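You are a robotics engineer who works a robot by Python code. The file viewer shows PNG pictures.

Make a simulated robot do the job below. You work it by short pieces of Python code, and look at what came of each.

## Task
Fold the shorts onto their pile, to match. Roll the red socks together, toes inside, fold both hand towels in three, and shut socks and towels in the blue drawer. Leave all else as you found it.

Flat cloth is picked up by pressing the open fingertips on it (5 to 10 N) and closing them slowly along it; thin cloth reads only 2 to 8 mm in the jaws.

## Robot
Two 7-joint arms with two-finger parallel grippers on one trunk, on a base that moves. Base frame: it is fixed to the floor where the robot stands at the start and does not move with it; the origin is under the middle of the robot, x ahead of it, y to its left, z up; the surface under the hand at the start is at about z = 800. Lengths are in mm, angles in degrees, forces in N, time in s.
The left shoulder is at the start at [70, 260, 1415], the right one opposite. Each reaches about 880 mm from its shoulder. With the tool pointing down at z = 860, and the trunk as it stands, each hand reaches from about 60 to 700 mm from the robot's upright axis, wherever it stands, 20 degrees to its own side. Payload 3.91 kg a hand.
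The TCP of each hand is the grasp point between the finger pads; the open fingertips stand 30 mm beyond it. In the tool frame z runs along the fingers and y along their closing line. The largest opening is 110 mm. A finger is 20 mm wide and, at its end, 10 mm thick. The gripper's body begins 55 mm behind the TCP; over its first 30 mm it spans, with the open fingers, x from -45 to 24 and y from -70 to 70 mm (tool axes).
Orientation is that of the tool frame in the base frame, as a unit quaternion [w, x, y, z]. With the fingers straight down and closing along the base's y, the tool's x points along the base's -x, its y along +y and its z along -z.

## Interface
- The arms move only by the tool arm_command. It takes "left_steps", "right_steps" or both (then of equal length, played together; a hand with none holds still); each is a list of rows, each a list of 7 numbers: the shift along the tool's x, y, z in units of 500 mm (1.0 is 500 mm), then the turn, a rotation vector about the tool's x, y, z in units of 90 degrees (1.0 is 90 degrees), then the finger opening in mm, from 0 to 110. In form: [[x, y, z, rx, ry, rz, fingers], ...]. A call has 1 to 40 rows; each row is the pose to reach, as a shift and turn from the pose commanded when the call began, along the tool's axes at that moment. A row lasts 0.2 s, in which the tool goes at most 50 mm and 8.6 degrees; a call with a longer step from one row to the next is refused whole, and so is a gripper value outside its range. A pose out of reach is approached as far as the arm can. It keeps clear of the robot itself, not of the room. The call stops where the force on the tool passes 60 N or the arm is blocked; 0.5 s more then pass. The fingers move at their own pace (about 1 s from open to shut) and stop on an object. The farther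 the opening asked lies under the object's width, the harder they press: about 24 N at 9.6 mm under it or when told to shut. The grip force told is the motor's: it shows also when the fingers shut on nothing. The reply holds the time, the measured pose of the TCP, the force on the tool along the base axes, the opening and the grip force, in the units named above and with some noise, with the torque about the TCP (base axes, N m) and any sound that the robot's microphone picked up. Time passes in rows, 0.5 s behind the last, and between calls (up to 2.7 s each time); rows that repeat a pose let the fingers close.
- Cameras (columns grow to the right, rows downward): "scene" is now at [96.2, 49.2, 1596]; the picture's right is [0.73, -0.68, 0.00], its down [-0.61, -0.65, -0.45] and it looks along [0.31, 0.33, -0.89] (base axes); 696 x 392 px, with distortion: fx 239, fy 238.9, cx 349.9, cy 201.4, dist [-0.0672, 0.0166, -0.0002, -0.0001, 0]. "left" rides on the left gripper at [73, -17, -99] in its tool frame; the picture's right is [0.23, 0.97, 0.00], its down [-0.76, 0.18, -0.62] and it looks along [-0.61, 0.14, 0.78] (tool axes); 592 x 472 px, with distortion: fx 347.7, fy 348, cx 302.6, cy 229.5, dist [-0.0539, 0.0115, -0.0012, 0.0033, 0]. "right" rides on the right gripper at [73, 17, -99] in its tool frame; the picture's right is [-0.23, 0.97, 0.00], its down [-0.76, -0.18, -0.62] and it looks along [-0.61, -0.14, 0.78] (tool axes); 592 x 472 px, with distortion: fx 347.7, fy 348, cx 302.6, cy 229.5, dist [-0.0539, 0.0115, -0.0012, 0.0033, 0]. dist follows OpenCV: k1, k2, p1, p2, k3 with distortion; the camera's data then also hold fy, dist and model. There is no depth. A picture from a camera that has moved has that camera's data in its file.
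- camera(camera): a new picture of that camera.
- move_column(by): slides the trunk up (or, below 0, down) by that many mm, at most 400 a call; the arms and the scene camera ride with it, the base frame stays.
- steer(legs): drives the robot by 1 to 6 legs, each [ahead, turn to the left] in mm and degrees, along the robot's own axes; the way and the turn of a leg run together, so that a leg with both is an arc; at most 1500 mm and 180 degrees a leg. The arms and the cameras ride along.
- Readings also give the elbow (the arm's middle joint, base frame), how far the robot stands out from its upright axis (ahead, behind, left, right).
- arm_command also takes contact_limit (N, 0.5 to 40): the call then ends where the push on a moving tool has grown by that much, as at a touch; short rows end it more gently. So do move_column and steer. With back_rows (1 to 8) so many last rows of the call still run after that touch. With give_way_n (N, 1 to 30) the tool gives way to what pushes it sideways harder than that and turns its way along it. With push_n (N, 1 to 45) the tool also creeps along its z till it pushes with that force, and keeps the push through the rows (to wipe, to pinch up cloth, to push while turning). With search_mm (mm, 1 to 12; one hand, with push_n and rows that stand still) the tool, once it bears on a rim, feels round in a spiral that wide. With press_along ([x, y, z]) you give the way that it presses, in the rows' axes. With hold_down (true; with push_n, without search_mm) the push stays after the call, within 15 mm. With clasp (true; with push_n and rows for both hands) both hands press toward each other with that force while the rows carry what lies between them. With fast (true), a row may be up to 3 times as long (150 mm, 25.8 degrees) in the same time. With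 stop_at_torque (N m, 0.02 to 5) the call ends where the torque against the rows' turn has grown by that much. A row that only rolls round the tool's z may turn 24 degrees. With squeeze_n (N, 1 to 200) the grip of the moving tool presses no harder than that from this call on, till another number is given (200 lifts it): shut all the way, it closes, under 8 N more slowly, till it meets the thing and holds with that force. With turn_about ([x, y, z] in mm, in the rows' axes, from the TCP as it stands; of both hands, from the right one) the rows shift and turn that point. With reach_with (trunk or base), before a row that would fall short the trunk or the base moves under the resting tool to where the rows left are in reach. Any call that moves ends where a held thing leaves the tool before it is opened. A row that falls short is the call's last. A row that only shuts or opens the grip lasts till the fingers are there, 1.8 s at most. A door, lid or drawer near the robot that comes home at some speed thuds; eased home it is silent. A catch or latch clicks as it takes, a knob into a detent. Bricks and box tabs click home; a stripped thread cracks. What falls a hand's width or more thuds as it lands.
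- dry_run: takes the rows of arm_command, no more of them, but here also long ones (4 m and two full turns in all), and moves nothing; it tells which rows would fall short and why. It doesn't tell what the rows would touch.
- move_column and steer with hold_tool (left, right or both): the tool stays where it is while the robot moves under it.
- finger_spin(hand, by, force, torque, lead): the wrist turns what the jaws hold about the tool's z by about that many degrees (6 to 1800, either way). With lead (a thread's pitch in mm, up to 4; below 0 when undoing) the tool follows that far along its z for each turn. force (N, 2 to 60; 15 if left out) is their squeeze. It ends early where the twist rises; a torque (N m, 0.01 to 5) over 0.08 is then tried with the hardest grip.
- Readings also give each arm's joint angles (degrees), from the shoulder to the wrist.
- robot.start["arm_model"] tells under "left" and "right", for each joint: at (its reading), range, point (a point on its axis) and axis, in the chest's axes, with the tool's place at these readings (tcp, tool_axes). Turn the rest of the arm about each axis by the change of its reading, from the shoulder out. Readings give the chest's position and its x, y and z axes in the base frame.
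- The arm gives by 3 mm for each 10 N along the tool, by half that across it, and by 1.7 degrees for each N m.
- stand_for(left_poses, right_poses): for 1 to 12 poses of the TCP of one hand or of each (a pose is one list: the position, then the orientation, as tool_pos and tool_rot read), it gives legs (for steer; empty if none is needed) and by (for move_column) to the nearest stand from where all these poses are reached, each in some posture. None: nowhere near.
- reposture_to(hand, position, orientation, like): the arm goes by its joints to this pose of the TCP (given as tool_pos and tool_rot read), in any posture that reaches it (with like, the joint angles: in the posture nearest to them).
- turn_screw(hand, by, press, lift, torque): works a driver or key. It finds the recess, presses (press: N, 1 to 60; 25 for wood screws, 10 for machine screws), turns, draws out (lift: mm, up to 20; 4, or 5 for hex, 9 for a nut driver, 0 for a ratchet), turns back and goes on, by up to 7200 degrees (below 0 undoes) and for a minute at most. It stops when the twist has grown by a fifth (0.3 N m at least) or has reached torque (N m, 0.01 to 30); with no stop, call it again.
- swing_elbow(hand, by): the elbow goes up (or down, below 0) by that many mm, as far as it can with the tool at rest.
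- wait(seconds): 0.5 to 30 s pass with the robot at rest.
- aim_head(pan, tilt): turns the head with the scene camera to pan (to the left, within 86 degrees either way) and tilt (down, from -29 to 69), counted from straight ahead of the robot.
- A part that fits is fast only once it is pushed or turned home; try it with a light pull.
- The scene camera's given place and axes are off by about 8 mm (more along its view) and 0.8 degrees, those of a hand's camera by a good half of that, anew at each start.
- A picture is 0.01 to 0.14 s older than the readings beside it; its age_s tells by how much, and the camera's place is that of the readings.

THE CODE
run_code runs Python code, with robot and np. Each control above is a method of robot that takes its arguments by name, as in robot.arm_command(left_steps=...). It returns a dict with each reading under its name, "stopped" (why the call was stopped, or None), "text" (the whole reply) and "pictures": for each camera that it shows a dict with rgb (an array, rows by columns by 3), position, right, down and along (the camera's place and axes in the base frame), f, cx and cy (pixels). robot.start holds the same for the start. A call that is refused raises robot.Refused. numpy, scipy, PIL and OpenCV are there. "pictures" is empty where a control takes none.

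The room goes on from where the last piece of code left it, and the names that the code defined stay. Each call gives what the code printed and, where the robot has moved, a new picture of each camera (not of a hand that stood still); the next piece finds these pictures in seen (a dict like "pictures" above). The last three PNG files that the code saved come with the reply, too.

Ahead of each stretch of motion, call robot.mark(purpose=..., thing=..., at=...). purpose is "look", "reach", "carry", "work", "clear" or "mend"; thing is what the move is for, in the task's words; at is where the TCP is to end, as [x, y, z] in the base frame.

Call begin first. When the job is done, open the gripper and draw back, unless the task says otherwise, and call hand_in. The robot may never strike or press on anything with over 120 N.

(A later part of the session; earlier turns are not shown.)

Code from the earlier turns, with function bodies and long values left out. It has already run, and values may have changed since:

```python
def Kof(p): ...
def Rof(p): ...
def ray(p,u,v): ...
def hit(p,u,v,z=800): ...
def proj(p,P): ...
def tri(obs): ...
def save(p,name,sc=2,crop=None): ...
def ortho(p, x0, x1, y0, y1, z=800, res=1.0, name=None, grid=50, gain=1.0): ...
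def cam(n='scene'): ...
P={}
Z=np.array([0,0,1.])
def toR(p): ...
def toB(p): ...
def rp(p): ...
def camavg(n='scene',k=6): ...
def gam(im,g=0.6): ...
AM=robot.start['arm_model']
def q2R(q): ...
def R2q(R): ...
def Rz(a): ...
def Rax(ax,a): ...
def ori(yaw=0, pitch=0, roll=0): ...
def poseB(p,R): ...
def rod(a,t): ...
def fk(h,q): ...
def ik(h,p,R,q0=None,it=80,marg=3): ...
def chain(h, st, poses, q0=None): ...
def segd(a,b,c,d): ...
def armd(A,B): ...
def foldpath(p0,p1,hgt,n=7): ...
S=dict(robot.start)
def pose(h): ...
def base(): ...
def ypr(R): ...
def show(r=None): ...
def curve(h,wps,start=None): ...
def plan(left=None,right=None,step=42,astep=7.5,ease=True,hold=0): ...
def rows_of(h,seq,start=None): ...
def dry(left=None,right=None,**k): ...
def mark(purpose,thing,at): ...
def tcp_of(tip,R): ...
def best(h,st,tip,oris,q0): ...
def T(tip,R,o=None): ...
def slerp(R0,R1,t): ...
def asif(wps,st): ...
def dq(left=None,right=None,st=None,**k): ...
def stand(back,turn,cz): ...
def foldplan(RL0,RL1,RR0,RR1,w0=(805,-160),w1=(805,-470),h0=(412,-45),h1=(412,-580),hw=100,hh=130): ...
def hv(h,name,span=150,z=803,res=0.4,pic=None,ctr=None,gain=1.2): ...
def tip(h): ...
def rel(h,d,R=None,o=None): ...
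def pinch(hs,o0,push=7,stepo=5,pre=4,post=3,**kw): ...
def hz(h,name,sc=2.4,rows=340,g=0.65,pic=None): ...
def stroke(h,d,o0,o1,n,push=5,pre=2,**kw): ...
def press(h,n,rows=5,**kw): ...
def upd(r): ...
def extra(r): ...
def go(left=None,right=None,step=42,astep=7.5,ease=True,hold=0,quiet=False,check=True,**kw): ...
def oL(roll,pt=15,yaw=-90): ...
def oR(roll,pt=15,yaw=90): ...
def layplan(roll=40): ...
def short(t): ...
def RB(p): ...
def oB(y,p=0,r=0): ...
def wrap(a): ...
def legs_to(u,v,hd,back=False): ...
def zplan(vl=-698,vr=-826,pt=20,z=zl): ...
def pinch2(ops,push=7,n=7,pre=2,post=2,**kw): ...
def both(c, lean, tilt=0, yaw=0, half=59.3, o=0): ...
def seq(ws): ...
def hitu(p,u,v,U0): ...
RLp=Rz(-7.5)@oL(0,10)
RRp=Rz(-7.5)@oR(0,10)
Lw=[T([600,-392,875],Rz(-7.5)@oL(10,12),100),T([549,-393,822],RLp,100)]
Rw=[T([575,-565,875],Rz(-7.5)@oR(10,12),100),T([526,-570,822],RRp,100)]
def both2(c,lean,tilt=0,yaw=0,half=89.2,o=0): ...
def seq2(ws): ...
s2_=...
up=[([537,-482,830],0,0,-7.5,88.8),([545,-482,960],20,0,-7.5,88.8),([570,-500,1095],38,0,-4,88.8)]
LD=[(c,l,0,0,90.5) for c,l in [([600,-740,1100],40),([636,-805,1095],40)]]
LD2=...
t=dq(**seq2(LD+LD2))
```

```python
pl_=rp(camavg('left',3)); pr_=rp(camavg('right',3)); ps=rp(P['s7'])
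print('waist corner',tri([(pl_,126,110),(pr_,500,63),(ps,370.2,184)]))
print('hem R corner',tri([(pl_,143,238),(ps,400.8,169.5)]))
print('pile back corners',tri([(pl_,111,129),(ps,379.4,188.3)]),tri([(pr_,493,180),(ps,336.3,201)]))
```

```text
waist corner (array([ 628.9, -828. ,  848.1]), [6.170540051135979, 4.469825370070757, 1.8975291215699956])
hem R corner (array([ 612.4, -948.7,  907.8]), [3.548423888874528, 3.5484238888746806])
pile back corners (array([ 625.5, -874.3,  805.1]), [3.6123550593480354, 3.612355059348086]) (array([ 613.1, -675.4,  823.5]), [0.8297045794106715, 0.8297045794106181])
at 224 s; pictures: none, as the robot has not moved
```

```python
LD2=[(c,l,0,0,90.5) for c,l in [([634,-805,1062],40),([598,-805,1026],40),([540,-805,990],40),([470,-805,930],40),([422,-805,884],42),([393,-805,862],45)]]
t=dq(**seq2(LD2)); print(t); assert t.startswith('OK')
r=go(**seq2(LD2),step=18)
P['s7']=camavg(k=4); save(gam(P['s7']['rgb'],.7),'c3.png',6,(300,150,480,290))
hz('left','c1.png',2); hz('right','c2.png',2);
```

```text
OK /10
left [ 370.8 -708.2  884.4] ypr [-97.4   6.9  45.1] open 7.5 grip 20.9 F [ 1.  -3.7 -0.1] elb [ 331. -460. 1184.] q [  53.  -16. -113.   67.  -53.  -74.   85.]
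right [ 373.2 -900.1  882.3] ypr [ 97.    7.2 -45.8] open 7.5 grip 17.3 F [ 0.7  2.9 -1.2] elb [   94. -1075.  1246.] q [  56.   49. -120.   94.   17.  -24.   -3.]
base (np.float64(-41.6), np.float64(-492.1), -15.6, 1408.6) t 228.2
left joints allow a turn about the tool's z of: [20.0, -200.0]
right joints allow a turn about the tool's z of: [190.0, -180.0]
at 228 s; pictures: scene, right, left, c3.png, c1.png, c2.png
```

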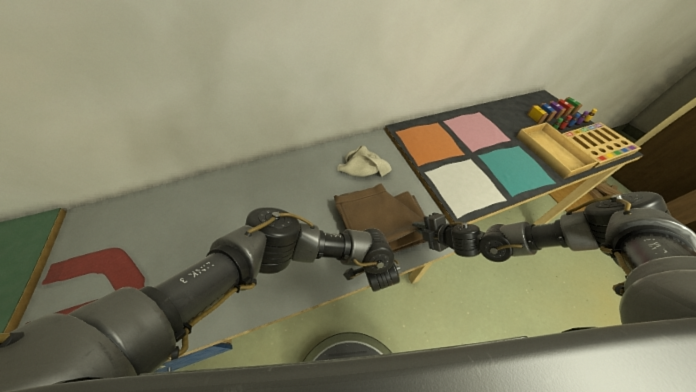

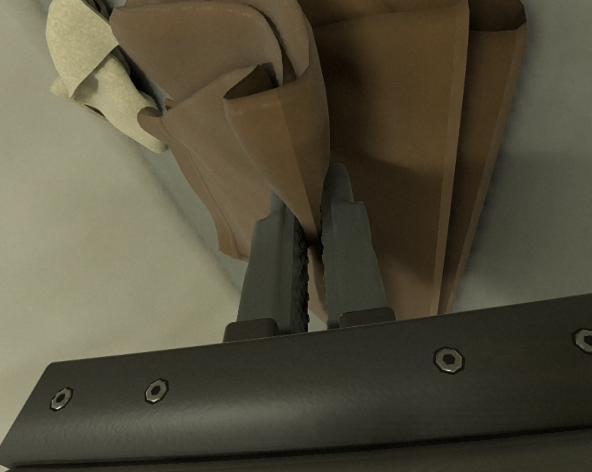

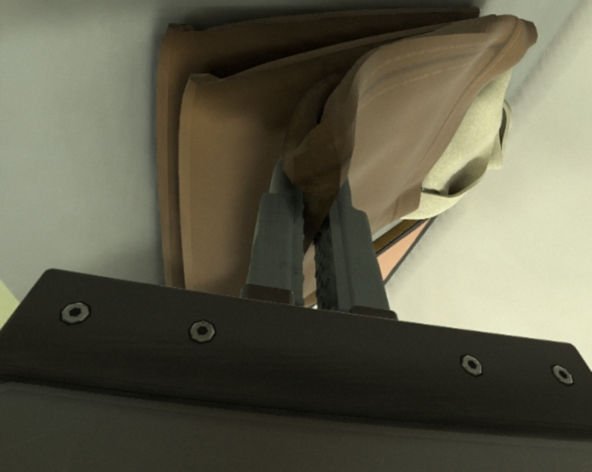

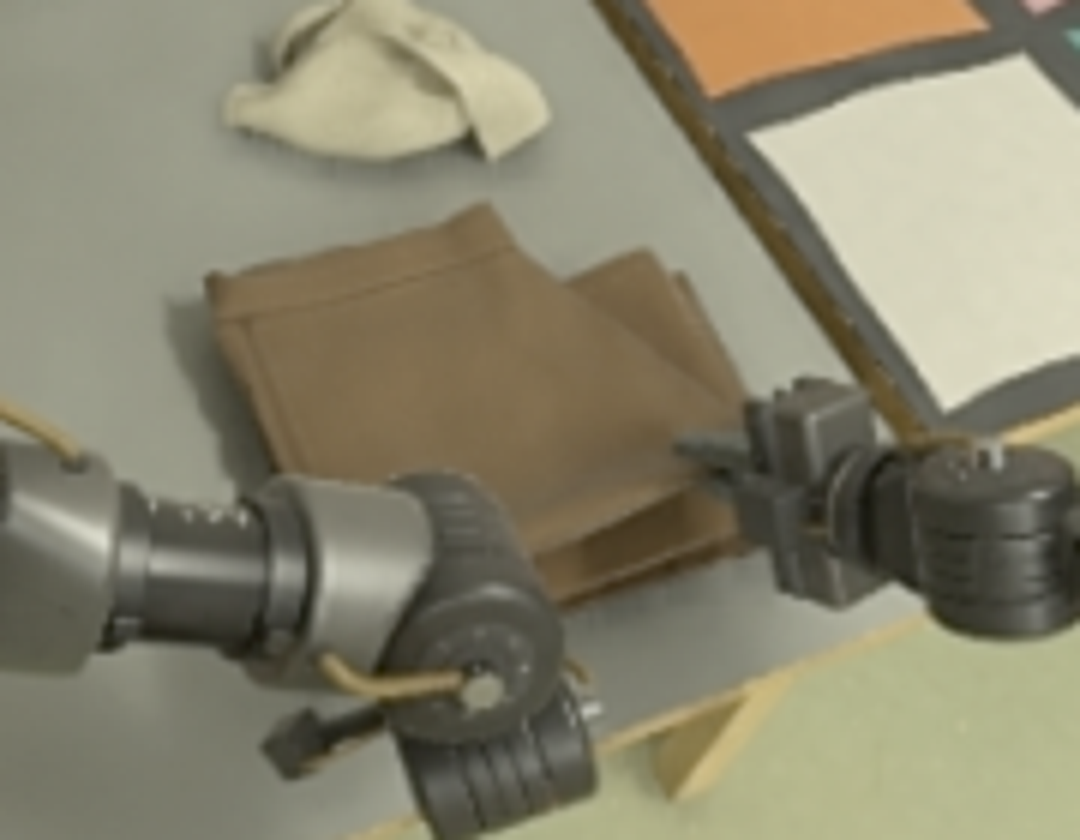

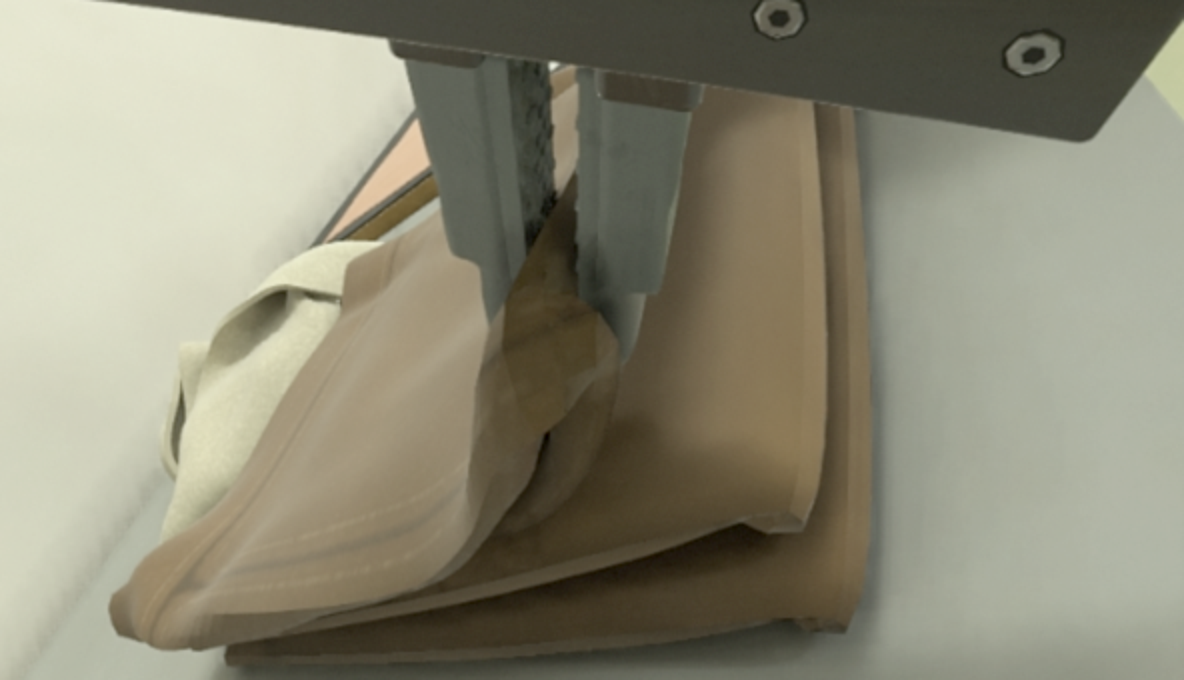

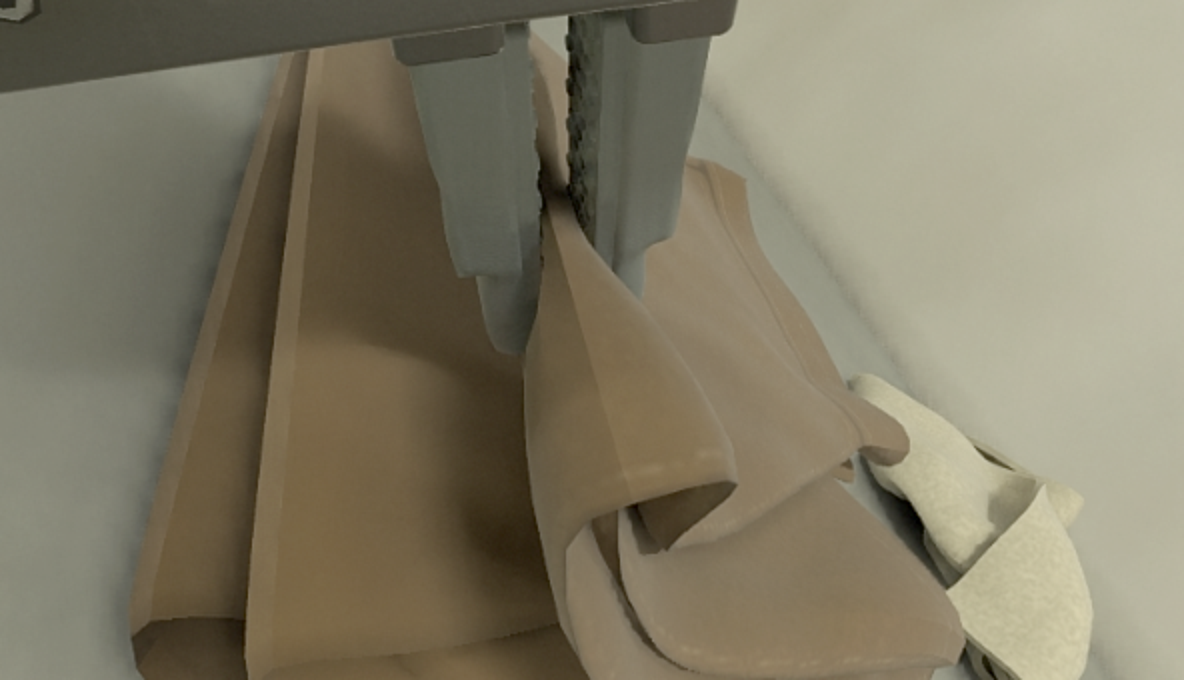

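```python
ws=[([384,-805,856],47,0,0,89.5,0),([387,-805,860],47,0,0,89.5,24),([388,-805,863],47,0,0,89.5,36),([350,-805,885],47,0,0,92,42),([315,-805,915],42,0,0,100,50)]
t=dq(**seq2(ws),step=12); print(t)
if not t.startswith('OK'):
    ws[3]=([358,-803,892],44,0,0,92,42); ws[4]=([345,-795,930],36,0,0,105,50); t=dq(**seq2(ws),step=12); print(t)
assert t.startswith('OK')
mark('clear','shorts',[320,-805,940])
r=go(**seq2(ws),step=9,ease=False)
P['s7']=camavg(k=4); save(gam(P['s7']['rgb'],.7),'c3.png',6,(300,150,480,290))
hz('left','c1.png',2); hz('right','c2.png',2);
```

```text
OK /11
left [ 295.4 -699.7  936. ] ypr [-96.7   7.5  42.4] open 48.4 grip 0.1 F [0.3 0.1 0.4] elb [ 273. -416. 1110.] q [  35.  -11.  -84.   83.  -67. -100.   73.]
right [ 294.5 -910.8  937.4] ypr [ 96.8   7.2 -42.1] open 51.1 grip 0.1 F [-0.  -1.1 -0.7] elb [   33. -1115.  1295.] q [  60.   62. -124.  113.   14.  -29.   -8.]
base (np.float64(-41.7), np.float64(-492.0), -15.7, 1408.8) t 231.6
left joints allow a turn about the tool's z of: [10.0, -200.0]
right joints allow a turn about the tool's z of: [180.0, -170.0]
at 232 s; pictures: scene, right, left, c3.png, c1.png, c2.png
```

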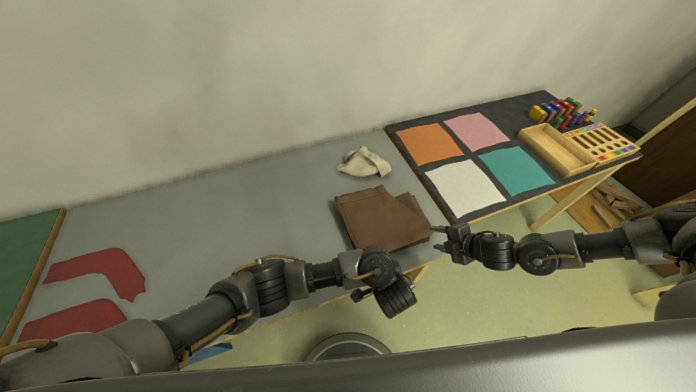

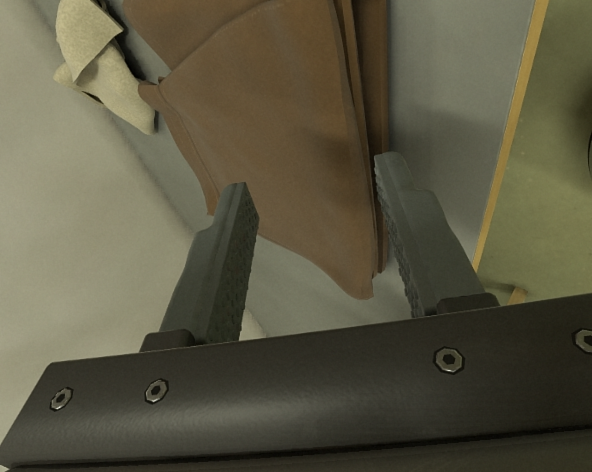

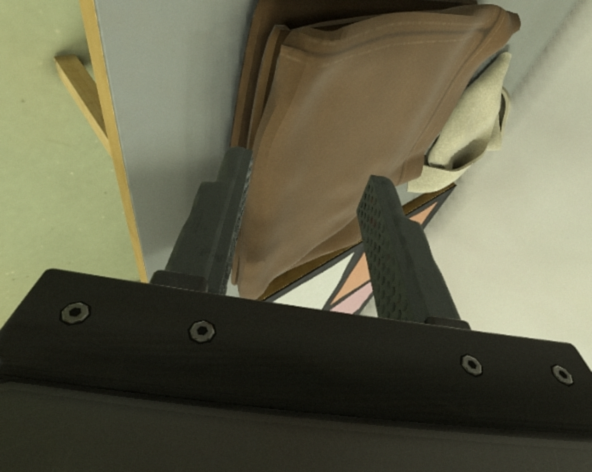

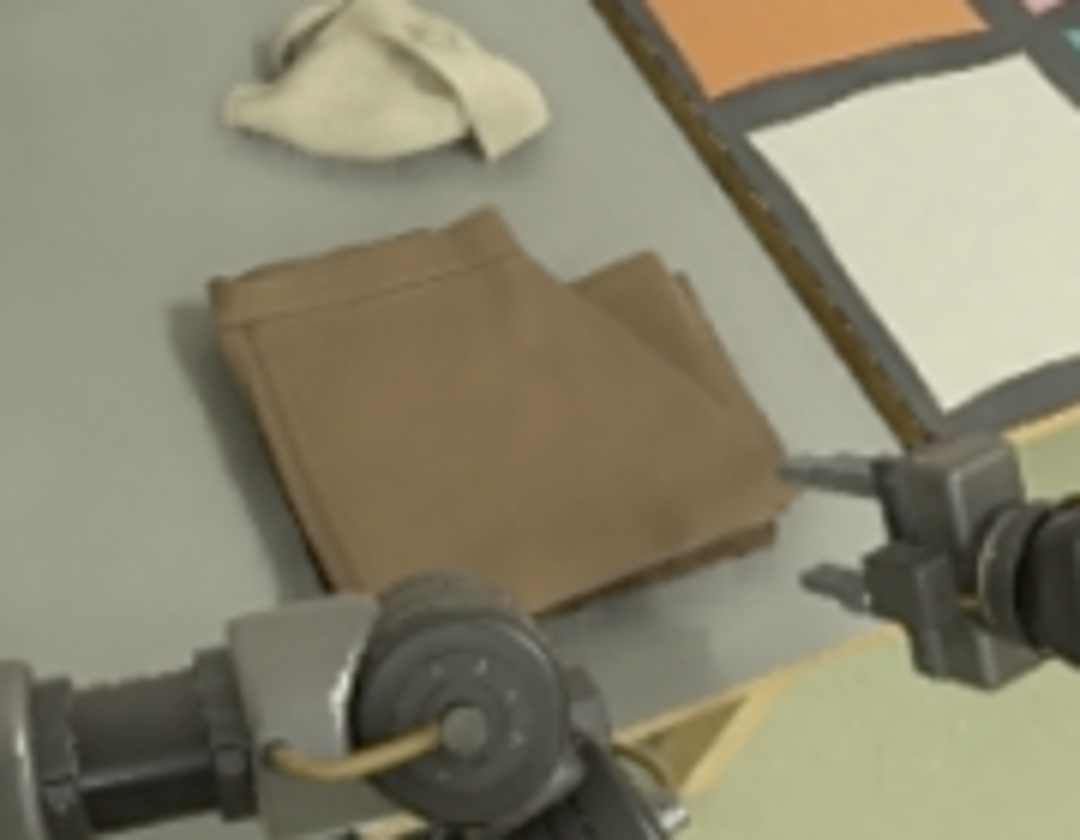

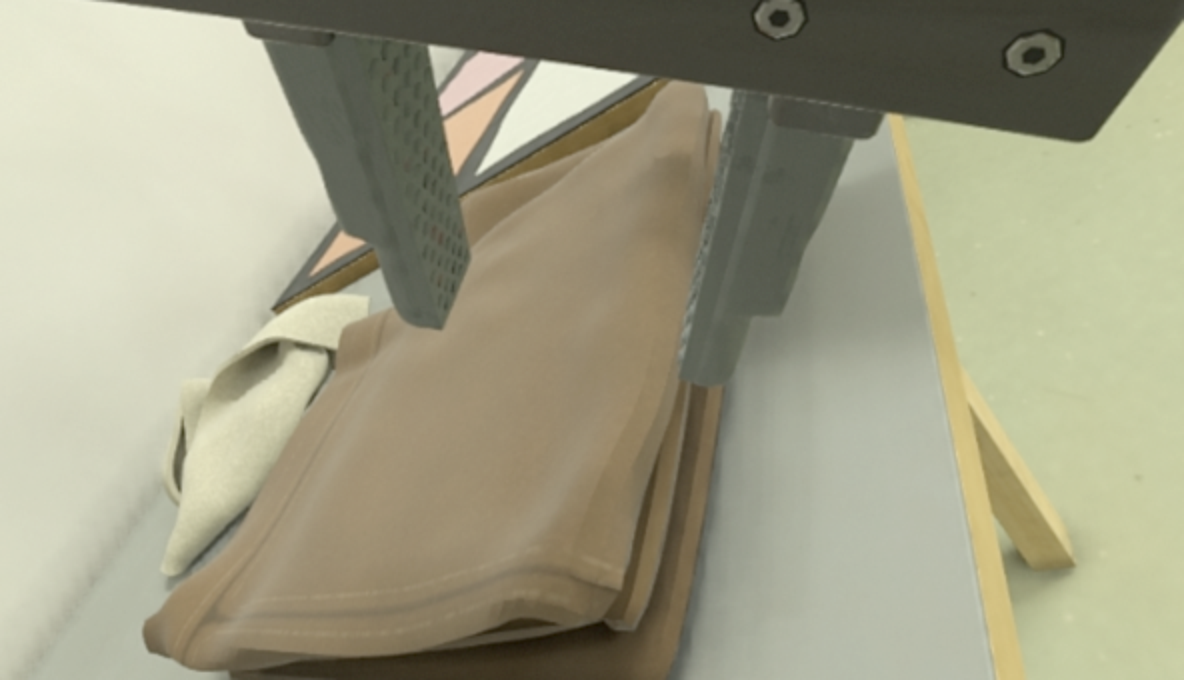

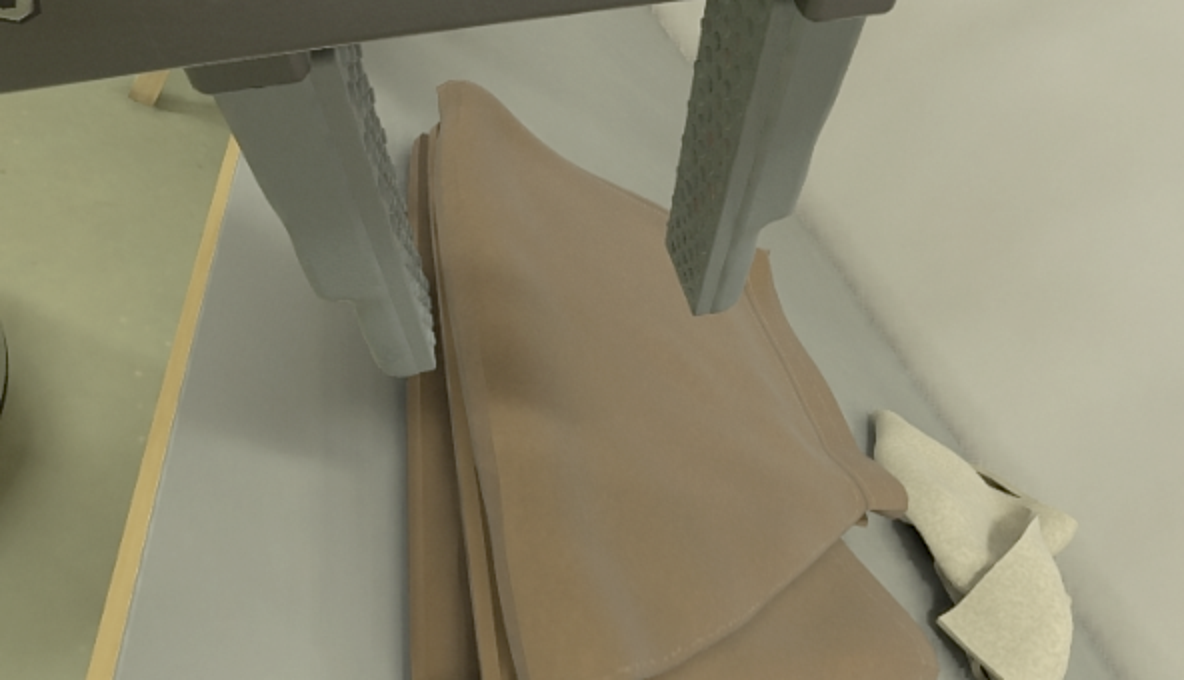

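```python
s10=rp(P['s10'])
print('green leg foot',hit(s10,336,298,0),hit(s10,311,207,0))
for z in(800,830,850): print('green corner',z,hit(s10,324.5,219,z),hit(s10,461,191,z))
print(tri([(s10,461,191.5),(rp(P['s1']),175.5,212.5)]))
Lw=[(RB([400,60,960]),oB(-50,20),50),(RB([440,220,960]),oB(0,25),50)]
Rw=[(RB([400,-300,965]),oB(60,20),50),(RB([440,-200,960]),oB(15,25),50)]
print(dq(left=Lw,right=Rw))
ortho(s10,200,850,-50,600,z=803,res=0.7,name='o1.png',grid=50,gain=1.3)
ortho(rp(P['s12']),200,850,-50,600,z=803,res=0.7,name='o2.png',grid=50,gain=1.3)
```

```text
green leg foot [223.7 428.1   0. ] [ 234.8 1461.3    0. ]
green corner 800 [197.4 429.2 800. ] [993.3 416.7 800. ]
green corner 830 [192.5 398.5 830. ] [959.5 386.4 830. ]
green corner 850 [189.3 378.1 850. ] [936.9 366.3 850. ]
(array([1000.6,  421.3,  791.8]), [0.7859393694815892, 0.7859393694816372])
OK /16
at 232 s; pictures: scene, o1.png, o2.png
```

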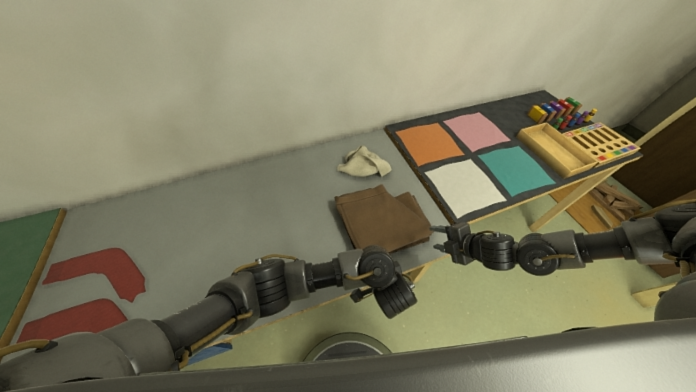

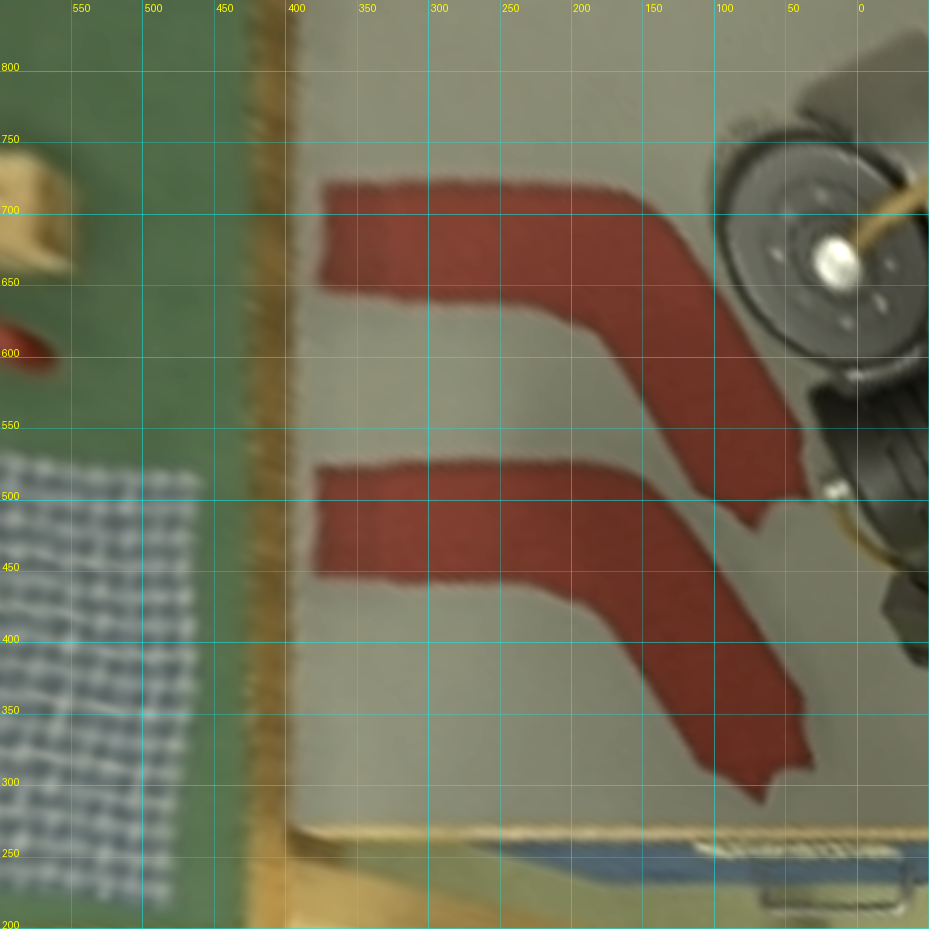

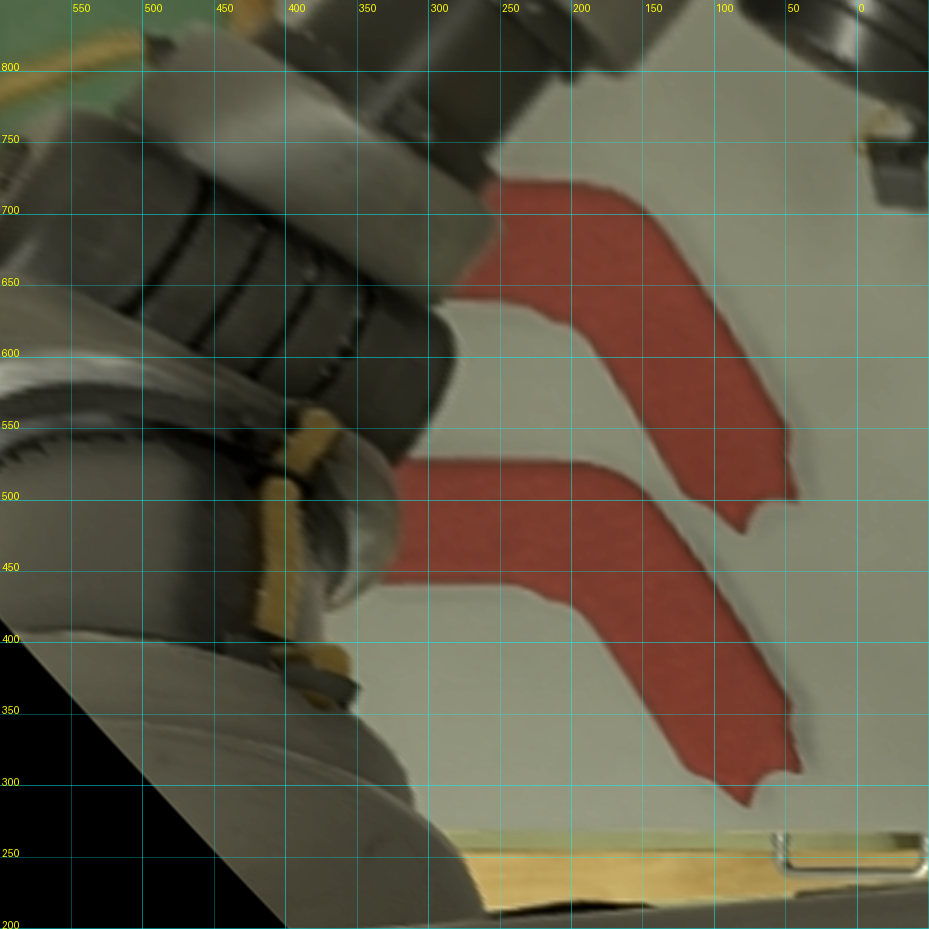

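```python
mark('clear','shorts',Lw[-1][0])
r=go(left=Lw,right=Rw)
P['s13']=camavg(k=6); ortho(rp(P['s13']),280,750,-1050,-600,z=842,res=0.6,name='o2.png',grid=50,gain=1.3)
lg=legs_to(35,115,5); print(lg)
mark('reach','red socks',[685,345,900])
r=upd(robot.steer(legs=lg)); show(r)
P['s14']=camavg(k=6); ortho(rp(P['s14']),200,850,-150,550,z=803,res=0.7,name='o1.png',grid=50,gain=1.4)
```

```text
left [ 440.1 -398.5  962.3] ypr [-15.5  25.1   0.2] open 48.4 grip 0.0 F [-0.1 -0.6  0. ] elb [ 127. -200. 1036.] q [ -3.  12. -20. 121.  11. -91.  12.]
right [ 327.7 -804.3  960.4] ypr [-0.7 25.   0.3] open 51.1 grip 0.1 F [ 0.4 -1.   0.1] elb [  195. -1037.  1302.] q [  73.   36. -116.  119.  -47.  -50.  143.]
base (np.float64(-41.7), np.float64(-492.0), -15.7, 1409.6) t 236.4
left joints allow a turn about the tool's z of: [210.0, -180.0]
right joints allow a turn about the tool's z of: [30.0, -320.0]
[[0, 98.49832139328367], [611.8266829748438, 0], [0, -77.79832139328366]]
left [452.9 383.  961.4] ypr [ 5.6 25.1  0.3] open 48.4 grip 0.0 F [-0.1  0.   0.4] elb [  89.  453. 1036.] q [ -3.  11. -20. 120.  11. -91.  12.]
right [494.2 -35.7 960.4] ypr [20.5 25.4  0.2] open 51.1 grip 0.0 F [ 0.4 -0.6 -0.4] elb [ 454. -301. 1301.] q [  73.   36. -116.  119.  -46.  -51.  142.]
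base (np.float64(37.6), np.float64(122.6), 5.4, 1409.5) t 247.6
at 248 s; pictures: scene, right, left, o2.png, o1.png
```

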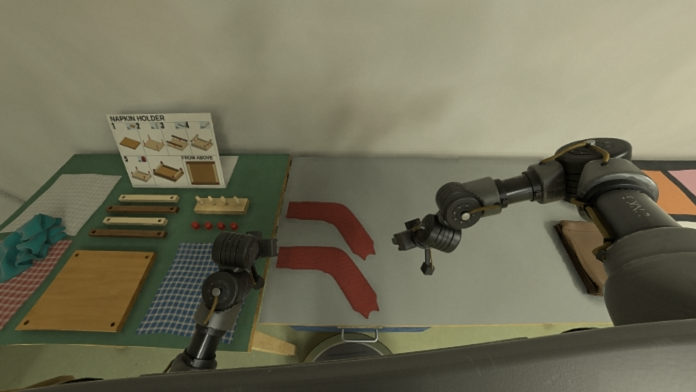

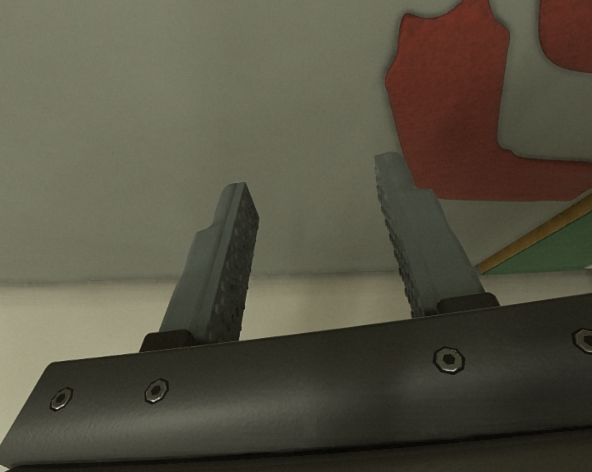

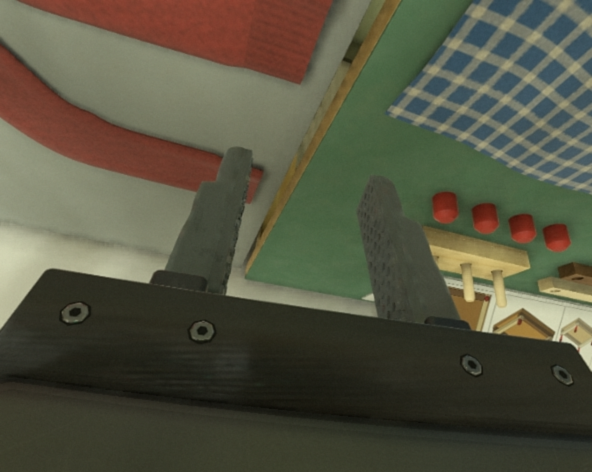

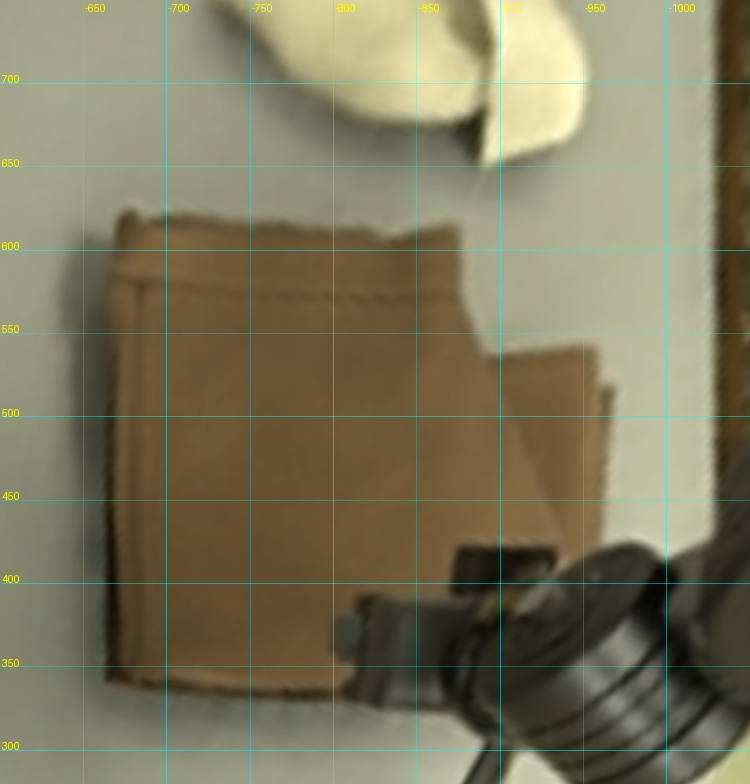

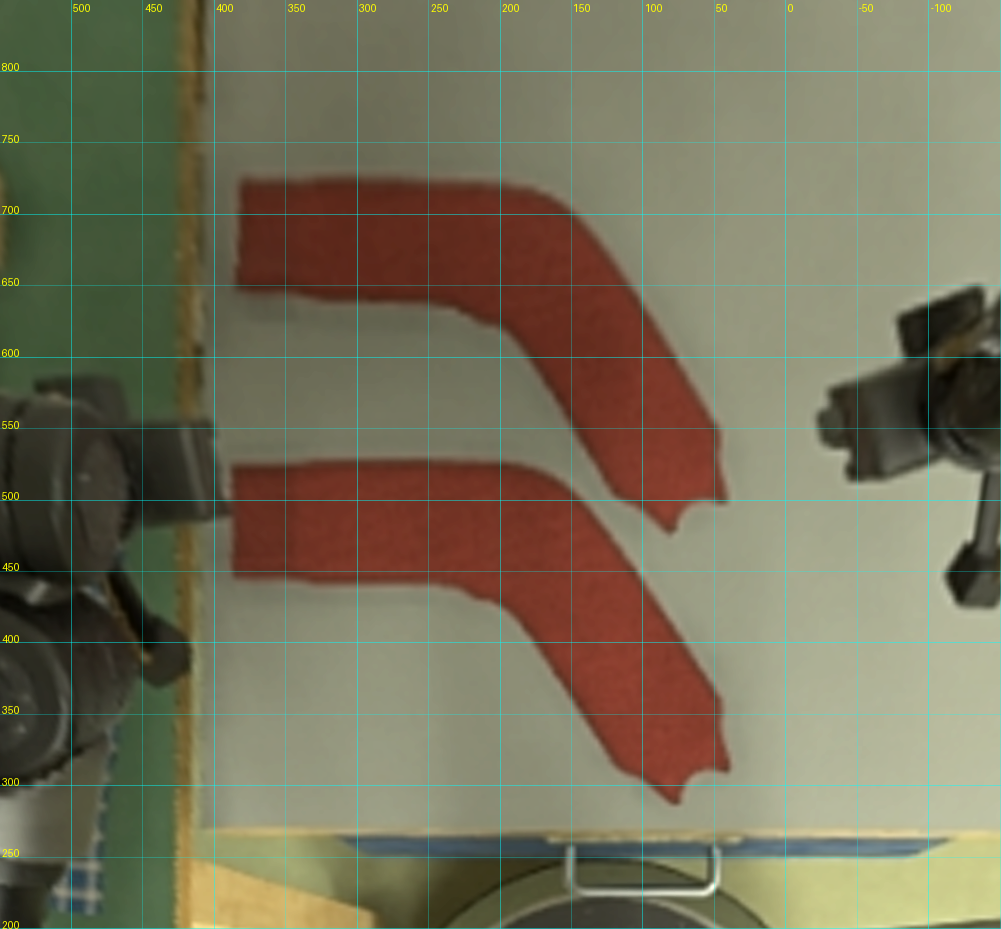

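```python
import inspect
p=camavg('scene',4)
P['s15']=p
save(p['rgb'],'a.png',2)
print(base(),pose('left'),pose('right'))
```

```text
(np.float64(37.6), np.float64(122.6), 5.4, 1409.5) (array([452.9, 383. , 961.4]), array([[-0.9, -0.1,  0.4],
       [-0.1,  1. ,  0. ],
       [-0.4,  0. , -0.9]])) (array([494.2, -35.7, 960.4]), array([[-0.8, -0.4,  0.4],
       [-0.3,  0.9,  0.2],
       [-0.4,  0. , -0.9]]))
at 248 s; pictures: a.png
```

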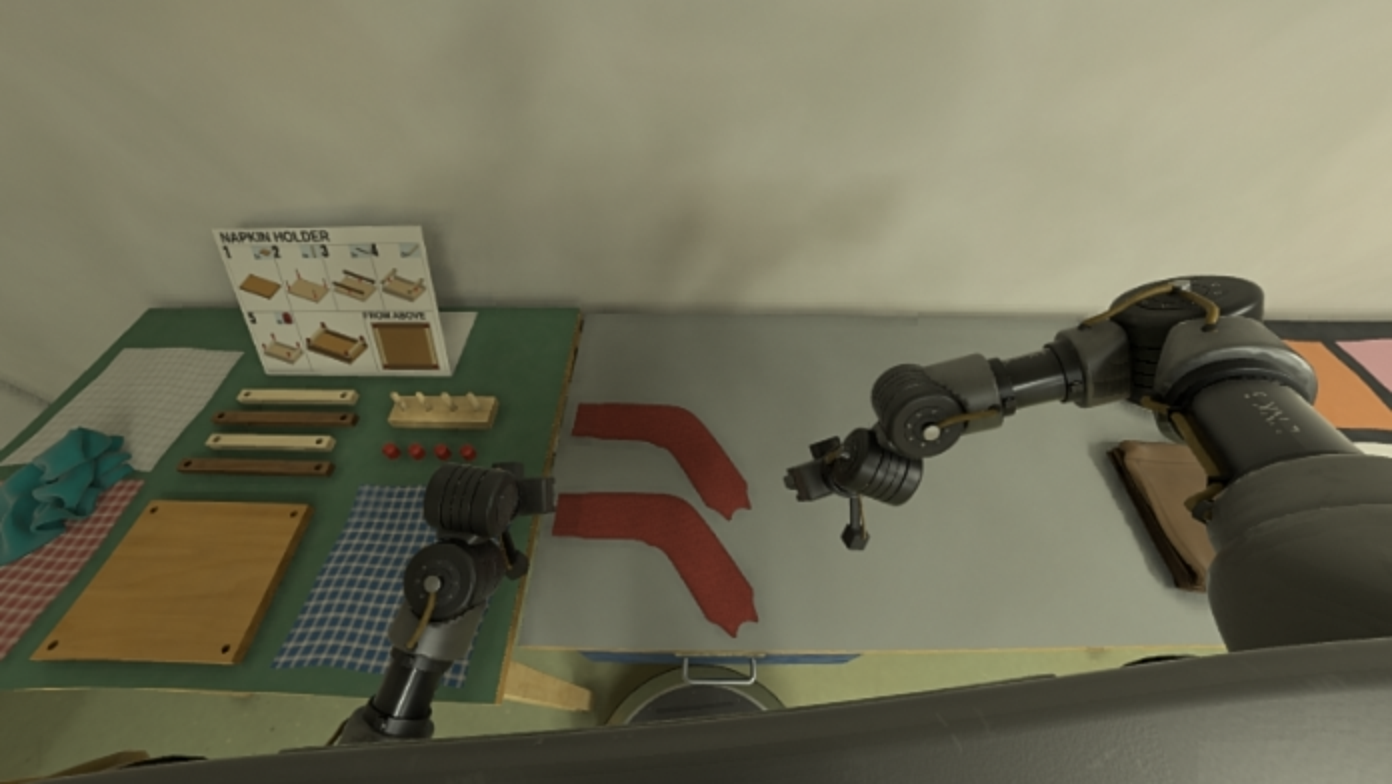

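```python
ortho(rp(P['s15']),230,830,-150,480,z=803,res=0.7,name='a.png',grid=50)
save(cam('left')['rgb'],'b.png',1.5); save(cam('right')['rgb'],'c.png',1.5)
print({k:S[k] for k in S if 'joint' in k})
print(AM['left']['range'],AM['right']['range'])
```

```text
{'left_joint angles': [-2.7, 11.4, -19.8, 120.5, 10.6, -90.7, 12.2], 'right_joint angles': [72.6, 36.3, -115.6, 119.0, -46.4, -50.9, 142.5], "right joints allow a turn about the tool's z of": [30.0, -320.0], "left joints allow a turn about the tool's z of": [210.0, -180.0]}
[[-66.0, 170.0], [-23.0, 147.0], [-147.0, 147.0], [2.0, 144.0], [-84.0, 84.0], [-115.0, 115.0], [-172.0, 172.0]] [[-66.0, 170.0], [-23.0, 147.0], [-147.0, 147.0], [2.0, 144.0], [-84.0, 84.0], [-115.0, 115.0], [-172.0, 172.0]]
at 248 s; pictures: a.png, b.png, c.png
```

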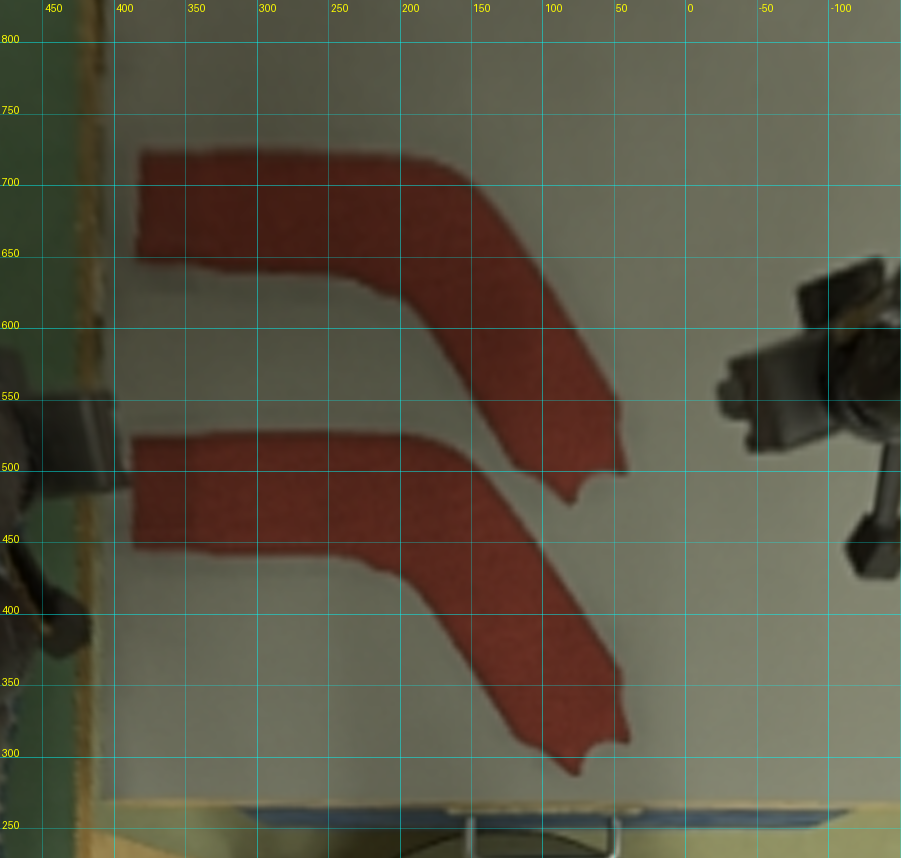

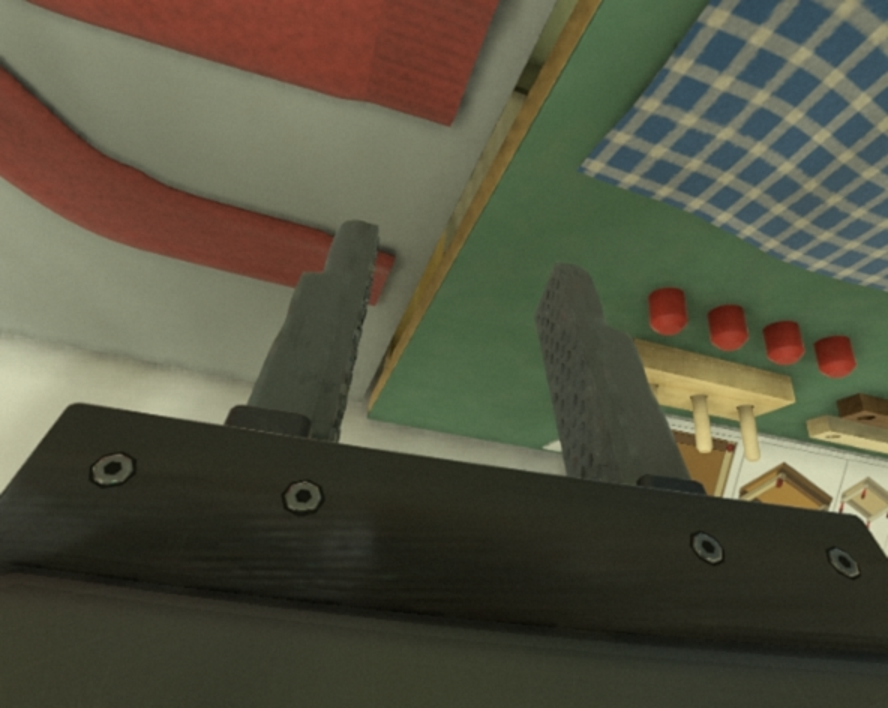

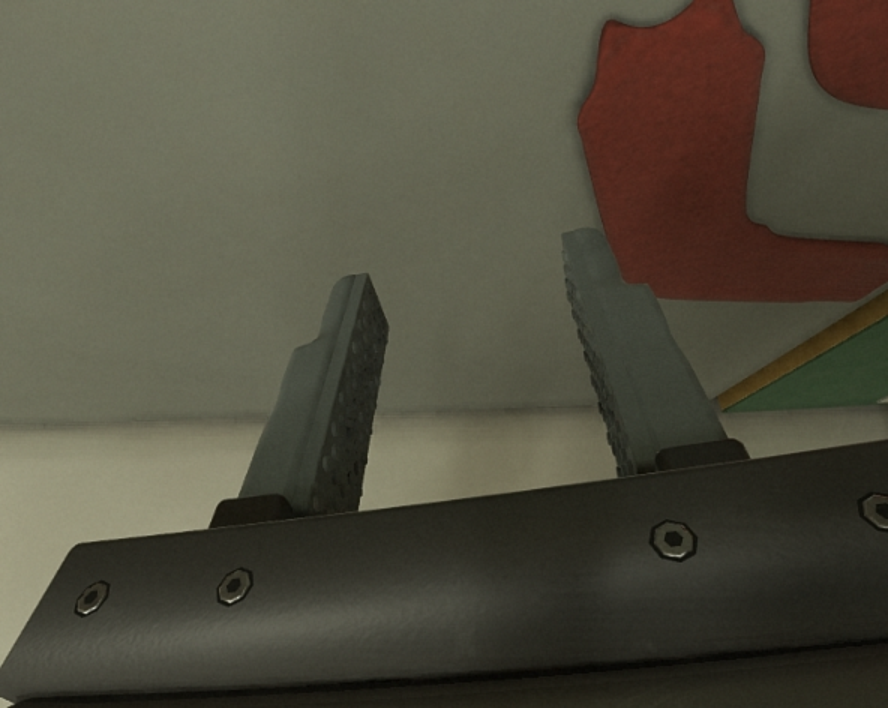

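```python
def frame(z,x):
    z=np.array(z,float); z/=np.linalg.norm(z); x=np.array(x,float); x=x-z*(x@z); x/=np.linalg.norm(x)
    return np.stack([x,np.cross(z,x),z],1)
def unit(v): v=np.array(v,float); return v/np.linalg.norm(v)
def axisdir(az,el): return np.array([np.cos(np.radians(el))*np.cos(np.radians(az)),np.cos(np.radians(el))*np.sin(np.radians(az)),np.sin(np.radians(el))])
def ringdir(A,phi):
    e2=unit(Z-A*(A@Z)); e1=np.cross(A,e2); e1*=np.sign(e1[0])
    return np.cos(np.radians(phi))*e1+np.sin(np.radians(phi))*e2
b=base(); st=b
for h in('left','right'):
    t,Rt,pts,axs=fk(h,S[h+'_joint angles']); print(h,pts.round(),t.round())
def sols(h,p,R,st,n=60,seed=0):
    rng=np.random.default_rng(seed); lo,hi=np.array(AM[h]['range']).T; out=[]
    for k in range(n):
        (q,e,pp),=chain(h,st,[(p,R)],rng.uniform(lo,hi))
        if e<1: out.append((q,pp))
    return out
A=axisdir(90,0)
for h,p,zz in(('right',[450,110,1020],A),('left',[450,160,1350],-A),('left',[450,160,1150],-A)):
    for psi in(90,-90):
        R=frame(zz,ringdir(A,psi)); o=sols(h,p,R,st,40)
        o.sort(key=lambda s:s[1][1][2])
        print(h,p,psi,len(o))
        for q,pp in o[::max(1,len(o)//5)]: print('   ',q.round(),'elb',pp[1].round())
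```

```text
left [[  70.  188.    0.]
 [  70.  260.    0.]
 [  65.  282. -111.]
 [  82.  325. -374.]
 [ 288.  235. -309.]
 [ 356.  219. -276.]
 [ 379.  219. -325.]] [ 437.  219. -448.]
right [[  70. -188.    0.]
 [  70. -260.   -0.]
 [ 157. -328.  -27.]
 [ 373. -462. -109.]
 [ 390. -253. -213.]
 [ 359. -223. -278.]
 [ 382. -217. -327.]] [ 437. -201. -449.]
right [450, 110, 1020] 90 13
    [   9.   18.  -17.   91.  -68.   17. -169.] elb [ 224. -230. 1055.]
    [   9.   18.  -17.   91.  -67.   17. -169.] elb [ 225. -232. 1056.]
    [  17.   32.  -45.   95.  -37.   26. -157.] elb [ 264. -301. 1097.]
    [  22.   36.  -58.   96.  -25.   29. -151.] elb [ 286. -319. 1119.]
    [  61.   32. -134.   94.   45.   25. -121.] elb [ 426. -286. 1228.]
    [  64.   29. -142.   93.   53.   22. -118.] elb [ 440. -269. 1236.]
    [  64.   28. -143.   93.   55.   22. -118.] elb [ 442. -265. 1238.]
right [450, 110, 1020] -90 14
    [  7.  10.  -4.  88. -81.  10.   6.] elb [ 217. -187. 1044.]
    [ 17.  32. -45.  95. -37.  26.  23.] elb [ 264. -302. 1098.]
    [ 19.  34. -50.  96. -32.  27.  25.] elb [ 272. -309. 1106.]
    [ 28.  39. -70.  97. -13.  30.  34.] elb [ 309. -329. 1139.]
    [  45.   40. -101.   97.   14.   30.   45.] elb [ 365. -328. 1184.]
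    [  62.   31. -136.   94.   48.   24.   60.] elb [ 431. -281. 1230.]
    [  64.   29. -143.   93.   54.   22.   62.] elb [ 441. -266. 1237.]
left [450, 160, 1350] 90 14
    [  40.    8.   -8.  124.  -81.    7. -106.] elb [ 343.  459. 1142.]
    [  50.   30.  -39.  125.  -44.   11. -103.] elb [ 339.  585. 1211.]
    [  51.   31.  -41.  125.  -41.   11. -103.] elb [ 340.  591. 1218.]
    [  57.   36.  -53.  126.  -31.   11. -102.] elb [ 342.  616. 1253.]
    [ 110.   32. -137.  125.   38.   11.  -96.] elb [ 384.  600. 1500.]
    [ 112.   30. -141.  125.   42.   11.  -95.] elb [ 388.  589. 1512.]
    [ 113.   29. -144.  125.   45.   11.  -95.] elb [ 390.  582. 1519.]
left [450, 160, 1350] -90 8
    [ 40.   8.  -8. 124. -81.   7.  74.] elb [ 343.  459. 1142.]
    [ 40.   8.  -8. 124. -81.   7.  74.] elb [ 343.  460. 1143.]
    [ 67.  40. -68. 126. -18.  12.  79.] elb [ 347.  636. 1298.]
    [ 70.  41. -73. 126. -14.  12.  79.] elb [ 349.  640. 1312.]
    [ 83.  42. -93. 126.   1.  12.  81.] elb [ 358.  647. 1371.]
    [  92.   41. -107.  126.   12.   12.   82.] elb [ 365.  642. 1411.]
    [ 105.   35. -129.  126.   31.   11.   84.] elb [ 379.  616. 1477.]
    [ 112.   30. -141.  125.   42.   11.   85.] elb [ 388.  589. 1513.]
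left [450, 160, 1150] 90 12
    [  20.    9.  -12.  104.  -81.    9. -147.] elb [ 231.  458. 1067.]
    [  27.   26.  -39.  107.  -51.   18. -140.] elb [ 249.  554. 1111.]
    [  31.   30.  -47.  108.  -42.   20. -138.] elb [ 258.  574. 1129.]
    [  34.   32.  -53.  108.  -36.   21. -136.] elb [ 266.  586. 1143.]
    [  80.   29. -134.  108.   37.   21. -114.] elb [ 397.  585. 1327.]
    [  83.   25. -143.  108.   46.   19. -112.] elb [ 412.  565. 1345.]
left [450, 160, 1150] -90 11
    [ 20.  10. -12. 104. -81.   9.  33.] elb [ 231.  459. 1067.]
    [ 25.  24. -34. 107. -55.  17.  39.] elb [ 244.  541. 1102.]
    [ 32.  31. -49. 108. -40.  20.  43.] elb [ 260.  578. 1133.]
    [ 43.  36. -69. 109. -21.  22.  48.] elb [ 289.  610. 1181.]
    [  80.   29. -135.  108.   37.   21.   66.] elb [ 397.  584. 1328.]
    [  83.   25. -143.  108.   46.   19.   68.] elb [ 412.  565. 1345.]
at 248 s; pictures: none, as the robot has not moved
```

```python
RL=ori(0,28,0); RR=ori(35,28,0)
tL=np.array([692,350,838.]); tR=np.array([545,95,838.])
L=[T([600,355,915],ori(2,27,0),45),T(tL,RL,44)]; Rr=[T([542,50,905],ori(30,27,0),49),T(tR,RR,48)]
print(dq(L+[T(tL-[0,0,34],RL,44)],Rr+[T(tR-[0,0,34],RR,48)]))
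t=dq(L+[T(tL-[0,0,34],RL,44)],Rr+[T(tR-[0,0,34],RR,48)])
if t.startswith('OK'):
    mark('reach','red socks',tcp_of(tL,RL))
    go(L,Rr)
    hv('left','a.png',span=120); hv('right','b.png',span=120)
```

```text
OK /9
left [677.3 349.1 865.2] ypr [-0.1 27.9  0.1] open 45.4 grip 0.0 F [-0.3 -0.2  0.5] elb [ 283.  378. 1086.] q [ 27.  -4. -12.  59.   2. -58.   5.]
right [532.7  86.9 864.2] ypr [35.3 28.2 -0.1] open 48.1 grip 0.1 F [ 0.6 -1.2 -0.7] elb [ 464. -195. 1233.] q [  64.   19. -118.   91.  -24.  -41.  114.]
base (np.float64(37.4), np.float64(122.5), 5.4, 1409.1) t 249.7
left joints allow a turn about the tool's z of: [320.0, -40.0]
right joints allow a turn about the tool's z of: [190.0, -310.0]
at 250 s; pictures: scene, right, left, a.png, b.png
```

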